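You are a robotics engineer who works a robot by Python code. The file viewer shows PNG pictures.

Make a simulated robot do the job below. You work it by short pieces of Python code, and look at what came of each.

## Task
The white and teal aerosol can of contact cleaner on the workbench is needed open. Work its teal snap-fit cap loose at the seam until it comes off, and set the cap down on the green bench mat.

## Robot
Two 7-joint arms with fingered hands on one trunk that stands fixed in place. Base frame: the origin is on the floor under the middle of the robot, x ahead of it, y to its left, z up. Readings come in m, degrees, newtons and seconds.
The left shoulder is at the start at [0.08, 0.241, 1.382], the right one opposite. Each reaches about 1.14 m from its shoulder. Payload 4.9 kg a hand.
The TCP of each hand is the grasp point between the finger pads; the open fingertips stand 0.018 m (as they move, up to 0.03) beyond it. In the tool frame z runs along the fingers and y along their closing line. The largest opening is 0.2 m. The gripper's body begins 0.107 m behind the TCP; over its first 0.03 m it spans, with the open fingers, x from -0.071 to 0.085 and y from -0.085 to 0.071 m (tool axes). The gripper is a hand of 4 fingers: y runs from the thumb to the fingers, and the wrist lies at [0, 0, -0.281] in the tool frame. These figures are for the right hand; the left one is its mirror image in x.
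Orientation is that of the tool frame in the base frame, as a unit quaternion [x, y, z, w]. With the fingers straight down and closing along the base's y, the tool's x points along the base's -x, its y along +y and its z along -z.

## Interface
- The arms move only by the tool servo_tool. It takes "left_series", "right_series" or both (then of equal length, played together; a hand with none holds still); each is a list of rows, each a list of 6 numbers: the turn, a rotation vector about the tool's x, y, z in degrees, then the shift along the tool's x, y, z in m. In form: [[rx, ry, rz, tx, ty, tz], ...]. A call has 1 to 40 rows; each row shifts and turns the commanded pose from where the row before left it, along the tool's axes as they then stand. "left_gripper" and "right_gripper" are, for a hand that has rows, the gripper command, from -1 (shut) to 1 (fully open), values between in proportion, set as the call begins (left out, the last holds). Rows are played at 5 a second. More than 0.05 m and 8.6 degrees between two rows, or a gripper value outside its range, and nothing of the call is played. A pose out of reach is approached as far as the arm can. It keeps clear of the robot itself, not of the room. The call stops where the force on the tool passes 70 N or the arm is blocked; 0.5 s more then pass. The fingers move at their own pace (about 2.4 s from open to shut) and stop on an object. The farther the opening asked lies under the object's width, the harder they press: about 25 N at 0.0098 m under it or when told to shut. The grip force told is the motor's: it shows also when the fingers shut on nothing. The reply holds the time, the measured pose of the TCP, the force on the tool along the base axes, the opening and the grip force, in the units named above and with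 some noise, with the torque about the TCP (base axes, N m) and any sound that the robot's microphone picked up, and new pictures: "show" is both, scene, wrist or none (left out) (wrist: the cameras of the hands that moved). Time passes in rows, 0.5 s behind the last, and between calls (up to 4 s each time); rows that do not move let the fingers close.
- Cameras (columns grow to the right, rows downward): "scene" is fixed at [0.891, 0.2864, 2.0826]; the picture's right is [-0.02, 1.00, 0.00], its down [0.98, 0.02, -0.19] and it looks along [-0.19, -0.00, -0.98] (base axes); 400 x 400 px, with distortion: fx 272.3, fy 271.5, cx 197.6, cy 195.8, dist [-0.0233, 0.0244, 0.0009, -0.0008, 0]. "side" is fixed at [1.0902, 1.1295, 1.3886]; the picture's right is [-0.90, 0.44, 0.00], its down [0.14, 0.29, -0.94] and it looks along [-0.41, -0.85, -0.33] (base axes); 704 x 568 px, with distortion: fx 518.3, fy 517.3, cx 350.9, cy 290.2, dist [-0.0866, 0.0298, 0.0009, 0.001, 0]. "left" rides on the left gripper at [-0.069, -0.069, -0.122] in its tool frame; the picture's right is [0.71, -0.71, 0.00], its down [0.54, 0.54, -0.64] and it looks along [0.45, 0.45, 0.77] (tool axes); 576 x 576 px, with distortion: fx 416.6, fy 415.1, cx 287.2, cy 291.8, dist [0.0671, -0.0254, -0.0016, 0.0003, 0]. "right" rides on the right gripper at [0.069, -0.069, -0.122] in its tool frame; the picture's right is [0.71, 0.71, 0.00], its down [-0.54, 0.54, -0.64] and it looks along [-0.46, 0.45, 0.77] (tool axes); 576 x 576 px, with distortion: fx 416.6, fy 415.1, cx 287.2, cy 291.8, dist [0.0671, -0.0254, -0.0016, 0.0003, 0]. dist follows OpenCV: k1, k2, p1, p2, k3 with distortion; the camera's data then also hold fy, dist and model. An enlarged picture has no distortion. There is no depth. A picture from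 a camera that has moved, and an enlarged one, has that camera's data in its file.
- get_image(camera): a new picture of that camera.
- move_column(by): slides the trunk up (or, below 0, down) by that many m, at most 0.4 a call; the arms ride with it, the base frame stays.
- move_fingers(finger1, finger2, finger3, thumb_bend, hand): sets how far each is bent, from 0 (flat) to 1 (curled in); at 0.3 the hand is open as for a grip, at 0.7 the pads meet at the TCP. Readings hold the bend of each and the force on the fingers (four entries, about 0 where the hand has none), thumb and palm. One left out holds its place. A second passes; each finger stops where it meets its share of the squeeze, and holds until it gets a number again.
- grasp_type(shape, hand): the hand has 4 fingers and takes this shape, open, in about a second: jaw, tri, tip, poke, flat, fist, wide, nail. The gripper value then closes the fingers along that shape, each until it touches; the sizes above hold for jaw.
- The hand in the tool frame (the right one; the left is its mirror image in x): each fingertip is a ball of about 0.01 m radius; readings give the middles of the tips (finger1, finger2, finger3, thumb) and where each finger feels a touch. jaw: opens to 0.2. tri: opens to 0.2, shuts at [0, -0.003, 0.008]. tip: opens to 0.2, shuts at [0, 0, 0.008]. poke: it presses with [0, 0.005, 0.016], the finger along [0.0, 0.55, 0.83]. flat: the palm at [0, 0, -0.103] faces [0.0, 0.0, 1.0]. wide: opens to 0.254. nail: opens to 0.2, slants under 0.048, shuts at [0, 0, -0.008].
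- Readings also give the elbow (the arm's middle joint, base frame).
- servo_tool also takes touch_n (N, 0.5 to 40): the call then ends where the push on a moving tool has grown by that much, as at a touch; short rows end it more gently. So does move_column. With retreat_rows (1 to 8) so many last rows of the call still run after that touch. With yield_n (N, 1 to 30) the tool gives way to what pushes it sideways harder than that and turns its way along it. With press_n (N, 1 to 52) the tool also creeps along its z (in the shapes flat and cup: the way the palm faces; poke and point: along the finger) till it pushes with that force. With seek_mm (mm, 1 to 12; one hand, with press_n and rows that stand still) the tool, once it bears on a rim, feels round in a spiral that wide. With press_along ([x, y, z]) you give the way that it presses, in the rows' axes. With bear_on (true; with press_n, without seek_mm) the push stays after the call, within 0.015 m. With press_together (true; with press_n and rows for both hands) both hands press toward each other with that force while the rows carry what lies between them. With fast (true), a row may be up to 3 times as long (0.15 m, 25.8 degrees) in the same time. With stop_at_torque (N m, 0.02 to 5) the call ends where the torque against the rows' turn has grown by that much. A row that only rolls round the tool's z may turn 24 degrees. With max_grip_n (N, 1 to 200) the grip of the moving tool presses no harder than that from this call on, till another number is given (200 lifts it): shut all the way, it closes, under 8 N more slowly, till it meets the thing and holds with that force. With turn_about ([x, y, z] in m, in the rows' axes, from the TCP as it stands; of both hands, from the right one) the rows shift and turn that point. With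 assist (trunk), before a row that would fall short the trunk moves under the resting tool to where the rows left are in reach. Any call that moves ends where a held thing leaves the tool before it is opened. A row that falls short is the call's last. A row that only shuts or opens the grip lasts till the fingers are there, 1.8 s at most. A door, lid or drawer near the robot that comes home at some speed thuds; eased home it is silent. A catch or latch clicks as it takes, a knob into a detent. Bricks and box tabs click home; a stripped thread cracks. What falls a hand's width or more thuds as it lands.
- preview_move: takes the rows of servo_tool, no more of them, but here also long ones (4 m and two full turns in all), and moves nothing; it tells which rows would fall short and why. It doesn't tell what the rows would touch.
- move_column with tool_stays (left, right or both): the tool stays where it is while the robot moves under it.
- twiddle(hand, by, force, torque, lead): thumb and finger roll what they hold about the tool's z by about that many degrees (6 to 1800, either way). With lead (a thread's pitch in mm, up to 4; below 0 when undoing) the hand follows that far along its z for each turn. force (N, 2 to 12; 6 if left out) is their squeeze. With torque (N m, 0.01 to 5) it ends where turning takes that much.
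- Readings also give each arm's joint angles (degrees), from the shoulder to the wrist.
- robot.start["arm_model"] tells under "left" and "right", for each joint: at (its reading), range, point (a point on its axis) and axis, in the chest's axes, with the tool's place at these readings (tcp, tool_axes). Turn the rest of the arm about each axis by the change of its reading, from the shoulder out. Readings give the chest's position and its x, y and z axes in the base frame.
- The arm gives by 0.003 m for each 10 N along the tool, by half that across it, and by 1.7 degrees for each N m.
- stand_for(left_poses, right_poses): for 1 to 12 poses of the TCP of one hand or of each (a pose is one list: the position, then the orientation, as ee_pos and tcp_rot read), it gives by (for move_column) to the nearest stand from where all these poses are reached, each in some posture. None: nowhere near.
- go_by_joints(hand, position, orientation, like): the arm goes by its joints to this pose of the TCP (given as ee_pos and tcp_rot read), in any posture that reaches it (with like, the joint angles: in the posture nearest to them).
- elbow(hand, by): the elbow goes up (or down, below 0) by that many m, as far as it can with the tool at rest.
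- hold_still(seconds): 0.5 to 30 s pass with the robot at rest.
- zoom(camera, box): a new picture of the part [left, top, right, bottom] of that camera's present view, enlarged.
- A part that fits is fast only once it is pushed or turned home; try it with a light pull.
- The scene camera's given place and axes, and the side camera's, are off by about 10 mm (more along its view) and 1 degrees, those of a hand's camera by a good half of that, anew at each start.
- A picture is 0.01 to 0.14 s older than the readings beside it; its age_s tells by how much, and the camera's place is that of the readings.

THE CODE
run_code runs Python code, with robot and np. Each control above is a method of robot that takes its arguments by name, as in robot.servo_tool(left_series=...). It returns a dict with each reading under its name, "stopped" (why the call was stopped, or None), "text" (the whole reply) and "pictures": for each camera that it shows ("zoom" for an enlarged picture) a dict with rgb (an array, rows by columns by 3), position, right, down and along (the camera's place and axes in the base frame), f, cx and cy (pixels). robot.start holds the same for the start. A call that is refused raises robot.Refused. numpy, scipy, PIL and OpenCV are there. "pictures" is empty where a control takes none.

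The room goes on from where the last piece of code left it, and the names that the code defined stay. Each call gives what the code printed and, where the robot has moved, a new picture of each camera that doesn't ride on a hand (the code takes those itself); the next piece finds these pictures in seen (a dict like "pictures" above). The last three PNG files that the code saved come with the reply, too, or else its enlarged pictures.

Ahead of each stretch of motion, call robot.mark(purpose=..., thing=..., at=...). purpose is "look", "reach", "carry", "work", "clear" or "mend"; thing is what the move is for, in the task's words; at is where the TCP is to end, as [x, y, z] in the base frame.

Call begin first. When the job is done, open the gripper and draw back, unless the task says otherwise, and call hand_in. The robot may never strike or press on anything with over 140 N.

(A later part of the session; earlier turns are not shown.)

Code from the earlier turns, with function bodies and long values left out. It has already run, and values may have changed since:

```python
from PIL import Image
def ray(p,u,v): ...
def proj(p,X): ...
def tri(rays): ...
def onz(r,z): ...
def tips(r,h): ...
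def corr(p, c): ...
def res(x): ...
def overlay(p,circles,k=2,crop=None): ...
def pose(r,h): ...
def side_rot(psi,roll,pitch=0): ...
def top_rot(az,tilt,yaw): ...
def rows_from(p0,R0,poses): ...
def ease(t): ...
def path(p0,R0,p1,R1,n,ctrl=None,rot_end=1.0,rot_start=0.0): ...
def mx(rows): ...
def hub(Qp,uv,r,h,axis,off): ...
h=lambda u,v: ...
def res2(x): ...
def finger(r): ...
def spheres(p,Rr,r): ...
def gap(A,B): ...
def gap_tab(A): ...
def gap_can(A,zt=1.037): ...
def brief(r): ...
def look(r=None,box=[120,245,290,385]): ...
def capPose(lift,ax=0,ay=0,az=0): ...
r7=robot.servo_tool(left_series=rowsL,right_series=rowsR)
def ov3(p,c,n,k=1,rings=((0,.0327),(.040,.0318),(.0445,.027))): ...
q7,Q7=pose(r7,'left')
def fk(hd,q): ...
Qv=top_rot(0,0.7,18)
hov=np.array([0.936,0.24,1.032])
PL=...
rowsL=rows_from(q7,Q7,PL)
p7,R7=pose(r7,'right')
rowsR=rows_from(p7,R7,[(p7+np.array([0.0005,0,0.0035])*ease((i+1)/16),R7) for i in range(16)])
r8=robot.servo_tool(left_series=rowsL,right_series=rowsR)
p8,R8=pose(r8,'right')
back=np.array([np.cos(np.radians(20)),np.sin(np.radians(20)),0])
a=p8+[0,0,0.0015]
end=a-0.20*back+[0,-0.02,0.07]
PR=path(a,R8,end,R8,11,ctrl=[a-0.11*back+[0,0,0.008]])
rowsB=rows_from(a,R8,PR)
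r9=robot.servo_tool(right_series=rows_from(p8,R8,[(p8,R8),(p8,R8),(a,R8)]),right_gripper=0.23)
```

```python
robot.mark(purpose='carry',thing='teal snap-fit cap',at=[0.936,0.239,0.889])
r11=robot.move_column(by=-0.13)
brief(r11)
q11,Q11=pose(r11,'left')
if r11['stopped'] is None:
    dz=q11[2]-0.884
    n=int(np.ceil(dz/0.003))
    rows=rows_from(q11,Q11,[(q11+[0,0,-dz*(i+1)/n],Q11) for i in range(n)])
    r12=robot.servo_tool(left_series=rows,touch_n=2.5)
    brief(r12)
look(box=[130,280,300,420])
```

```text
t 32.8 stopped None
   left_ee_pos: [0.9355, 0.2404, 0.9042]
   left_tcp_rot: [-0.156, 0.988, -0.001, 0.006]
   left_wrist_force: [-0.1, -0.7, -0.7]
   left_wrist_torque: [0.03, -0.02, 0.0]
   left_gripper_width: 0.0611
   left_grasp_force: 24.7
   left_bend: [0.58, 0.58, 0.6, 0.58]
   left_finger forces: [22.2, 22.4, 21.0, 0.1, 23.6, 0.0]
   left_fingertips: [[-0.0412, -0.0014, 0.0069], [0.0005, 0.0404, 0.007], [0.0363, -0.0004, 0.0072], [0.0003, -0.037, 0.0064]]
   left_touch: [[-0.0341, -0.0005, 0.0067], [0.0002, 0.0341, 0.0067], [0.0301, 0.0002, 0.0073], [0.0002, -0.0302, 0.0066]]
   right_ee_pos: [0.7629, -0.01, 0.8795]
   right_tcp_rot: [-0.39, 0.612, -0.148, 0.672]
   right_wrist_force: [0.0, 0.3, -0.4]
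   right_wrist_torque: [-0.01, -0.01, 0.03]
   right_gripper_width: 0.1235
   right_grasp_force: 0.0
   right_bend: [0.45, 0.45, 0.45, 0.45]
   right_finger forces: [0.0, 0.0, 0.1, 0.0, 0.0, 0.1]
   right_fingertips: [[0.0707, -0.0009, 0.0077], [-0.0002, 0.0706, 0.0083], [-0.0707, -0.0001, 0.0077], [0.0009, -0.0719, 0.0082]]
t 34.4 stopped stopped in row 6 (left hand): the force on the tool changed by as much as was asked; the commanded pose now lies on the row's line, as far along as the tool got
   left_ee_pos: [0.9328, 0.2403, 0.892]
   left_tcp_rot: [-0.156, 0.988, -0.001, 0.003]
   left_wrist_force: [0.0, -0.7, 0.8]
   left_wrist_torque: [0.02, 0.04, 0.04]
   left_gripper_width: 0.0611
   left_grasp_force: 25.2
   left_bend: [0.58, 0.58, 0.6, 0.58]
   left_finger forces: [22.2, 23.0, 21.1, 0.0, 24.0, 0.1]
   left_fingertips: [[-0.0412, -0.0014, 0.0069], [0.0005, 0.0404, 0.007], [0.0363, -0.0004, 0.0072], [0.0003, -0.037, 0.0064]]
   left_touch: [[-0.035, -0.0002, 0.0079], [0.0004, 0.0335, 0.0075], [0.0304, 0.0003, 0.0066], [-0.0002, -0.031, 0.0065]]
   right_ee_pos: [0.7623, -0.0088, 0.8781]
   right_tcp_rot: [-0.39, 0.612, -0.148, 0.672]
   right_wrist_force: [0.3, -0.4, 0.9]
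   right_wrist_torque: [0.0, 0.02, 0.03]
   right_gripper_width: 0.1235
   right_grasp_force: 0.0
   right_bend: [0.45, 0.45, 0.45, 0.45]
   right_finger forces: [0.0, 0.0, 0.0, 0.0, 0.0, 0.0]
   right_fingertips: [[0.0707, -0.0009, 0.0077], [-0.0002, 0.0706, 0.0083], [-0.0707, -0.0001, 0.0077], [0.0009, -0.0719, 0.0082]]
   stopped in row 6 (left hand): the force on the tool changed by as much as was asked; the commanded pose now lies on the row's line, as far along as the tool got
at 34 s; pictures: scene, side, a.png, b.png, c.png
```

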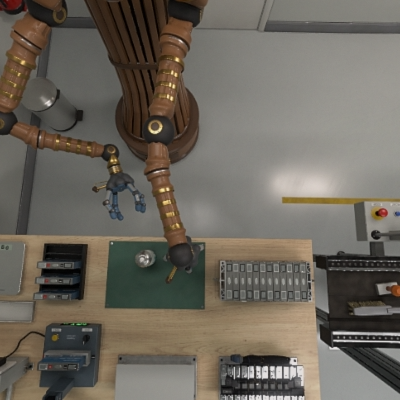

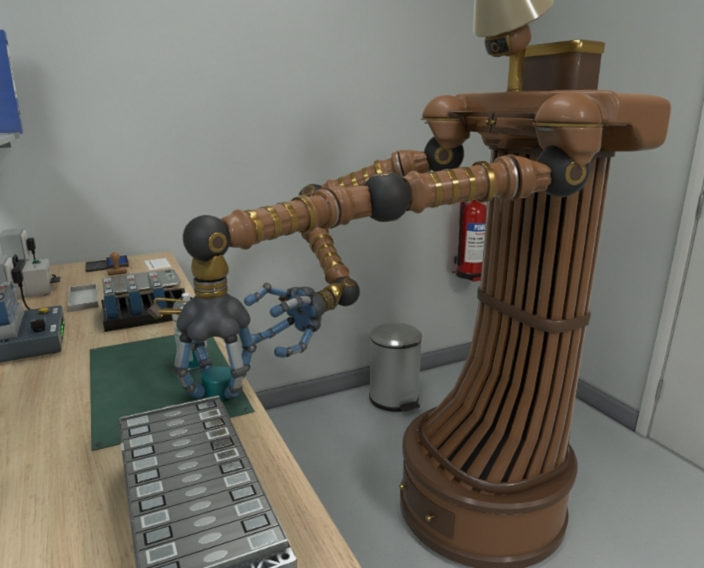

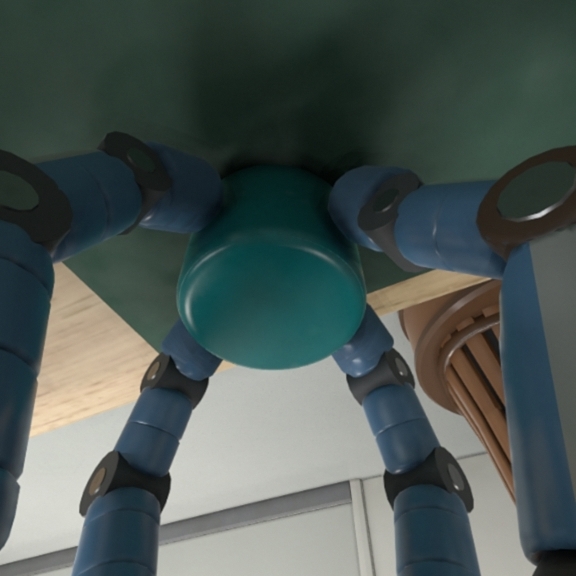

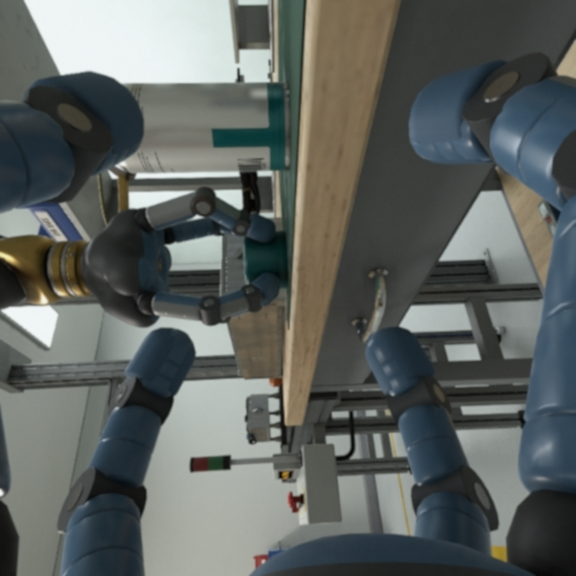

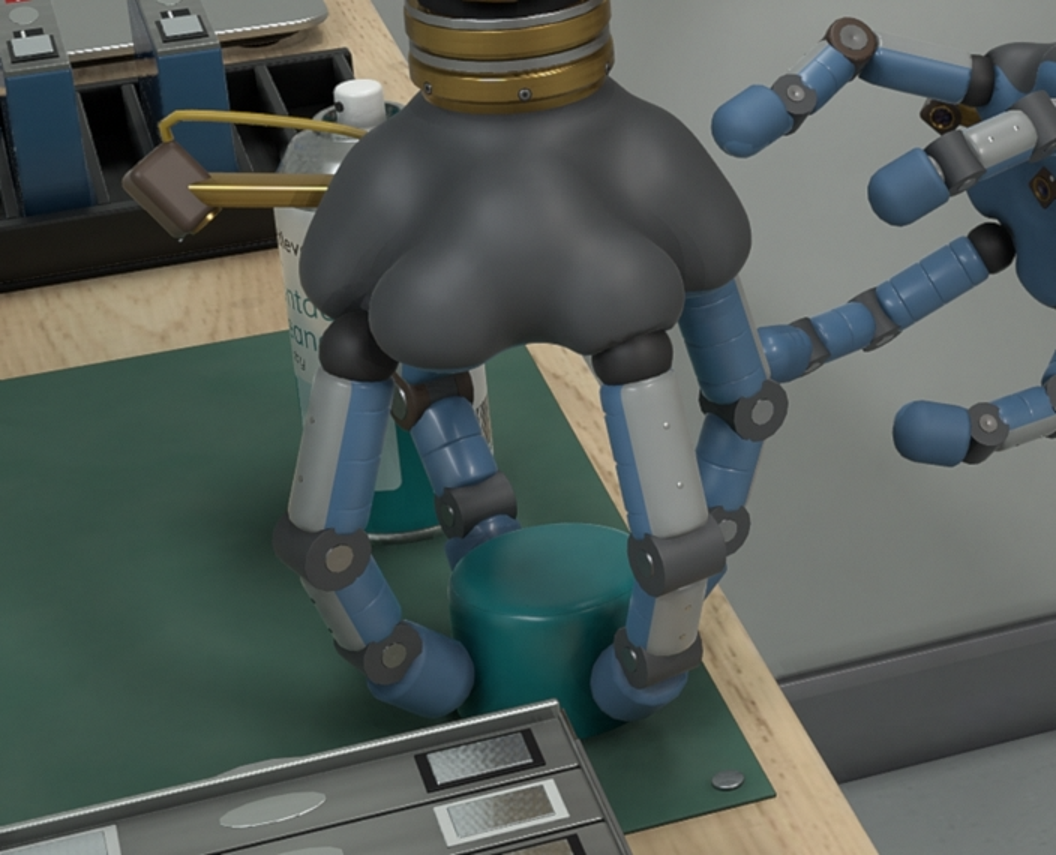

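```python
q12,Q12=pose(r12,'left')
end=np.array([0.80,0.27,1.07])
PL=path(q12,Q12,end,Q12,13,ctrl=[q12+[0,0,0.085],q12+[-0.01,0.005,0.15]])
for p,Rr in PL: print(p.round(3),round(gap_can(spheres(p,Rr,.065)),3))
rowsL=rows_from(q12,Q12,PL);print(mx(rowsL))
robot.mark(purpose='clear',thing='teal snap-fit cap',at=[float(v) for v in end])
r13=robot.servo_tool(left_series=[[0]*6]*2,left_gripper=0.1)
brief(r13)
if r13['stopped'] is None and max(r13['left_finger forces'])<1 and r13['left_gripper_width']>0.085:
    r14=robot.servo_tool(left_series=rowsL)
    brief(r14)
zs=robot.zoom(camera='scene',box=[90,220,220,330])['pictures']['zoom']
zd=robot.zoom(camera='side',box=[60,270,290,470])['pictures']['zoom']
Image.fromarray(robot.get_image(camera='right')['pictures']['right']['rgb']).save('a.png')
Image.fromarray(zs['rgb']).resize((800,800),Image.BICUBIC).save('b.png')
Image.fromarray(zd['rgb']).save('c.png')
```

```text
[0.933 0.24  0.896] 0.03
[0.933 0.24  0.908] 0.03
[0.932 0.241 0.925] 0.03
[0.93  0.241 0.946] 0.031
[0.926 0.242 0.969] 0.033
[0.918 0.245 0.992] 0.037
[0.906 0.248 1.013] 0.048
[0.888 0.251 1.031] 0.06
[0.867 0.256 1.046] 0.077
[0.844 0.261 1.057] 0.097
[0.822 0.266 1.064] 0.116
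[0.806 0.269 1.069] 0.131
[0.8  0.27 1.07] 0.136
(np.float64(0.0), np.float64(0.0263))
t 36.8 stopped None
   left_ee_pos: [0.9344, 0.2417, 0.8912]
   left_tcp_rot: [-0.156, 0.988, -0.001, 0.005]
   left_wrist_force: [-0.1, -0.1, -1.0]
   left_mean force: [-0.2, 0.16, 0.34]
   left_wrist_torque: [0.0, 0.01, -0.03]
   left_gripper_width: 0.1095
   left_grasp_force: 0.0
   left_bend: [0.48, 0.48, 0.48, 0.48]
   left_finger forces: [0.1, 0.2, 0.0, 0.1, 0.0, 0.0]
   left_fingertips: [[-0.0638, 0.0005, 0.0073], [0.0003, 0.0652, 0.0087], [0.0646, -0.0002, 0.008], [0.0004, -0.0643, 0.0081]]
   right_ee_pos: [0.7623, -0.0089, 0.8781]
   right_tcp_rot: [-0.39, 0.612, -0.148, 0.672]
   right_wrist_force: [-0.2, -0.4, 0.6]
   right_mean force: [-0.1, 0.03, -0.24]
   right_wrist_torque: [0.01, 0.0, -0.02]
   right_gripper_width: 0.1235
   right_grasp_force: 0.0
   right_bend: [0.45, 0.45, 0.45, 0.45]
   right_finger forces: [0.0, 0.1, 0.0, 0.1, 0.0, 0.1]
   right_fingertips: [[0.0707, -0.0009, 0.0077], [-0.0002, 0.0706, 0.0083], [-0.0707, -0.0001, 0.0077], [0.0009, -0.0719, 0.0082]]
t 39.8 stopped None
   left_ee_pos: [0.8006, 0.2665, 1.0703]
   left_tcp_rot: [-0.156, 0.988, -0.001, 0.006]
   left_wrist_force: [0.3, -0.9, 0.6]
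   left_wrist_torque: [0.02, 0.01, 0.0]
   left_gripper_width: 0.1095
   left_grasp_force: 0.0
   left_bend: [0.48, 0.48, 0.48, 0.48]
   left_finger forces: [0.1, 0.0, 0.1, 0.0, 0.0, 0.0]
   left_fingertips: [[-0.0652, -0.0004, 0.008], [0.0003, 0.0652, 0.0087], [0.0646, -0.0002, 0.008], [0.0004, -0.0643, 0.0081]]
   right_ee_pos: [0.7623, -0.0092, 0.8782]
   right_tcp_rot: [-0.39, 0.612, -0.148, 0.672]
   right_wrist_force: [0.7, 0.3, -0.3]
   right_wrist_torque: [0.0, 0.01, 0.01]
   right_gripper_width: 0.1235
   right_grasp_force: 0.0
   right_bend: [0.45, 0.45, 0.45, 0.45]
   right_finger forces: [0.1, 0.1, 0.0, 0.0, 0.0, 0.1]
   right_fingertips: [[0.0707, -0.0009, 0.0077], [-0.0002, 0.0706, 0.0083], [-0.0707, -0.0001, 0.0077], [0.0009, -0.0719, 0.0082]]
at 40 s; pictures: scene, side, a.png, b.png, c.png
```

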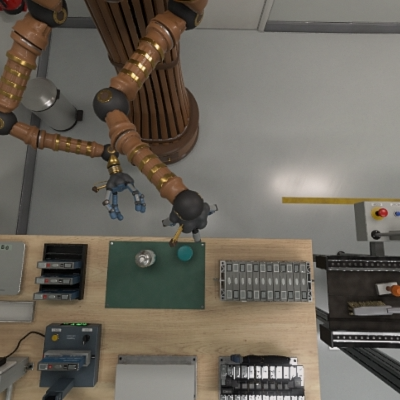

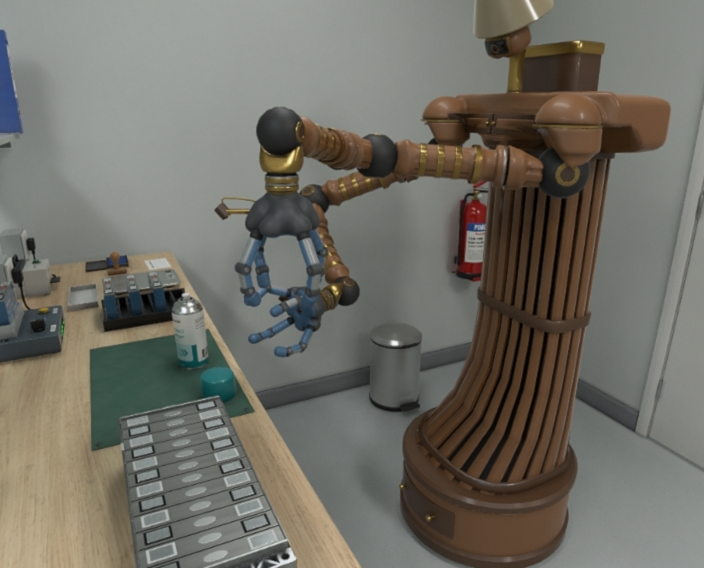

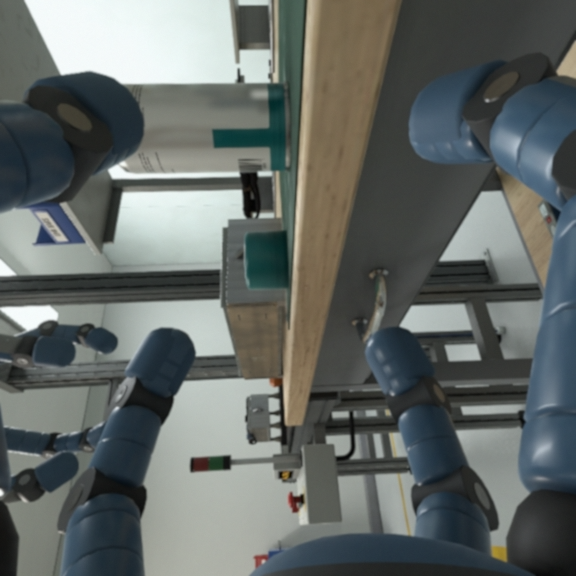

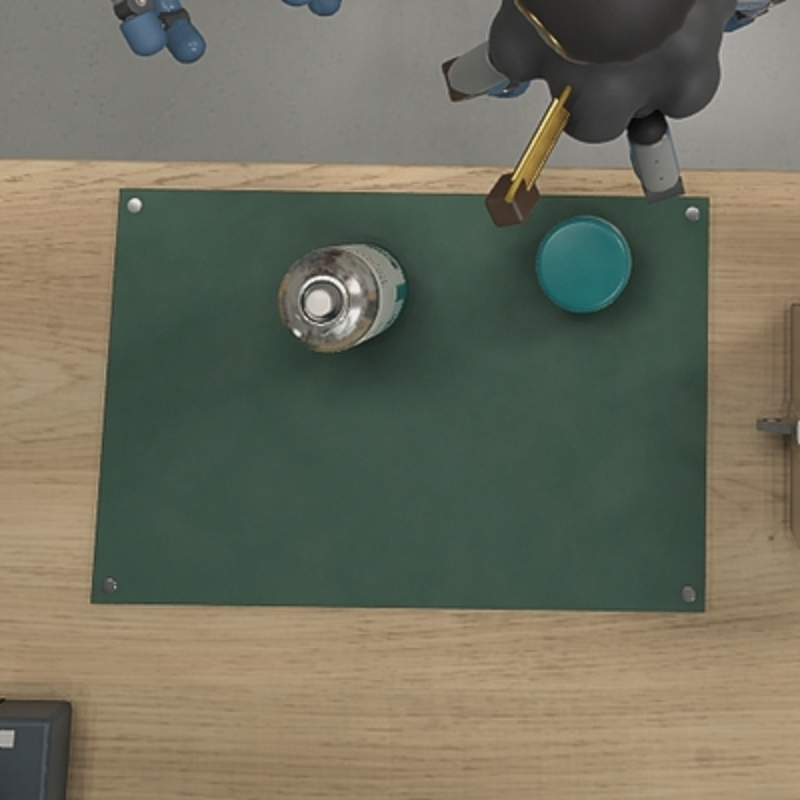

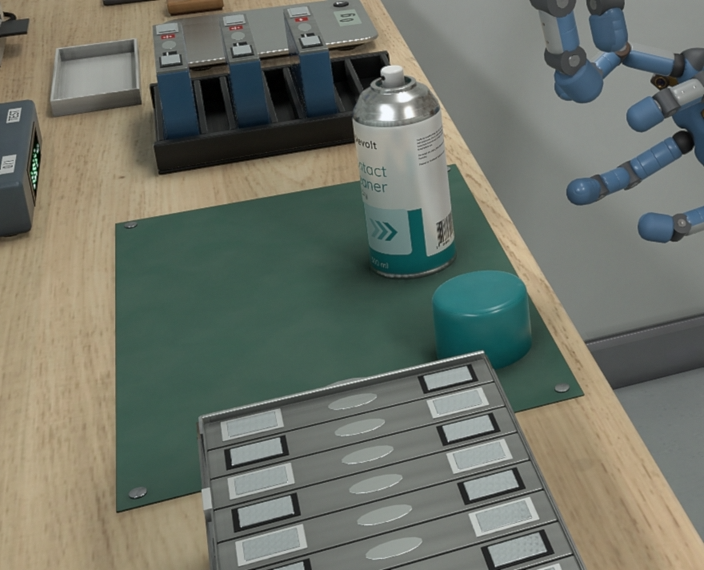

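Request:
hand_in()

```text
Handed in.
```

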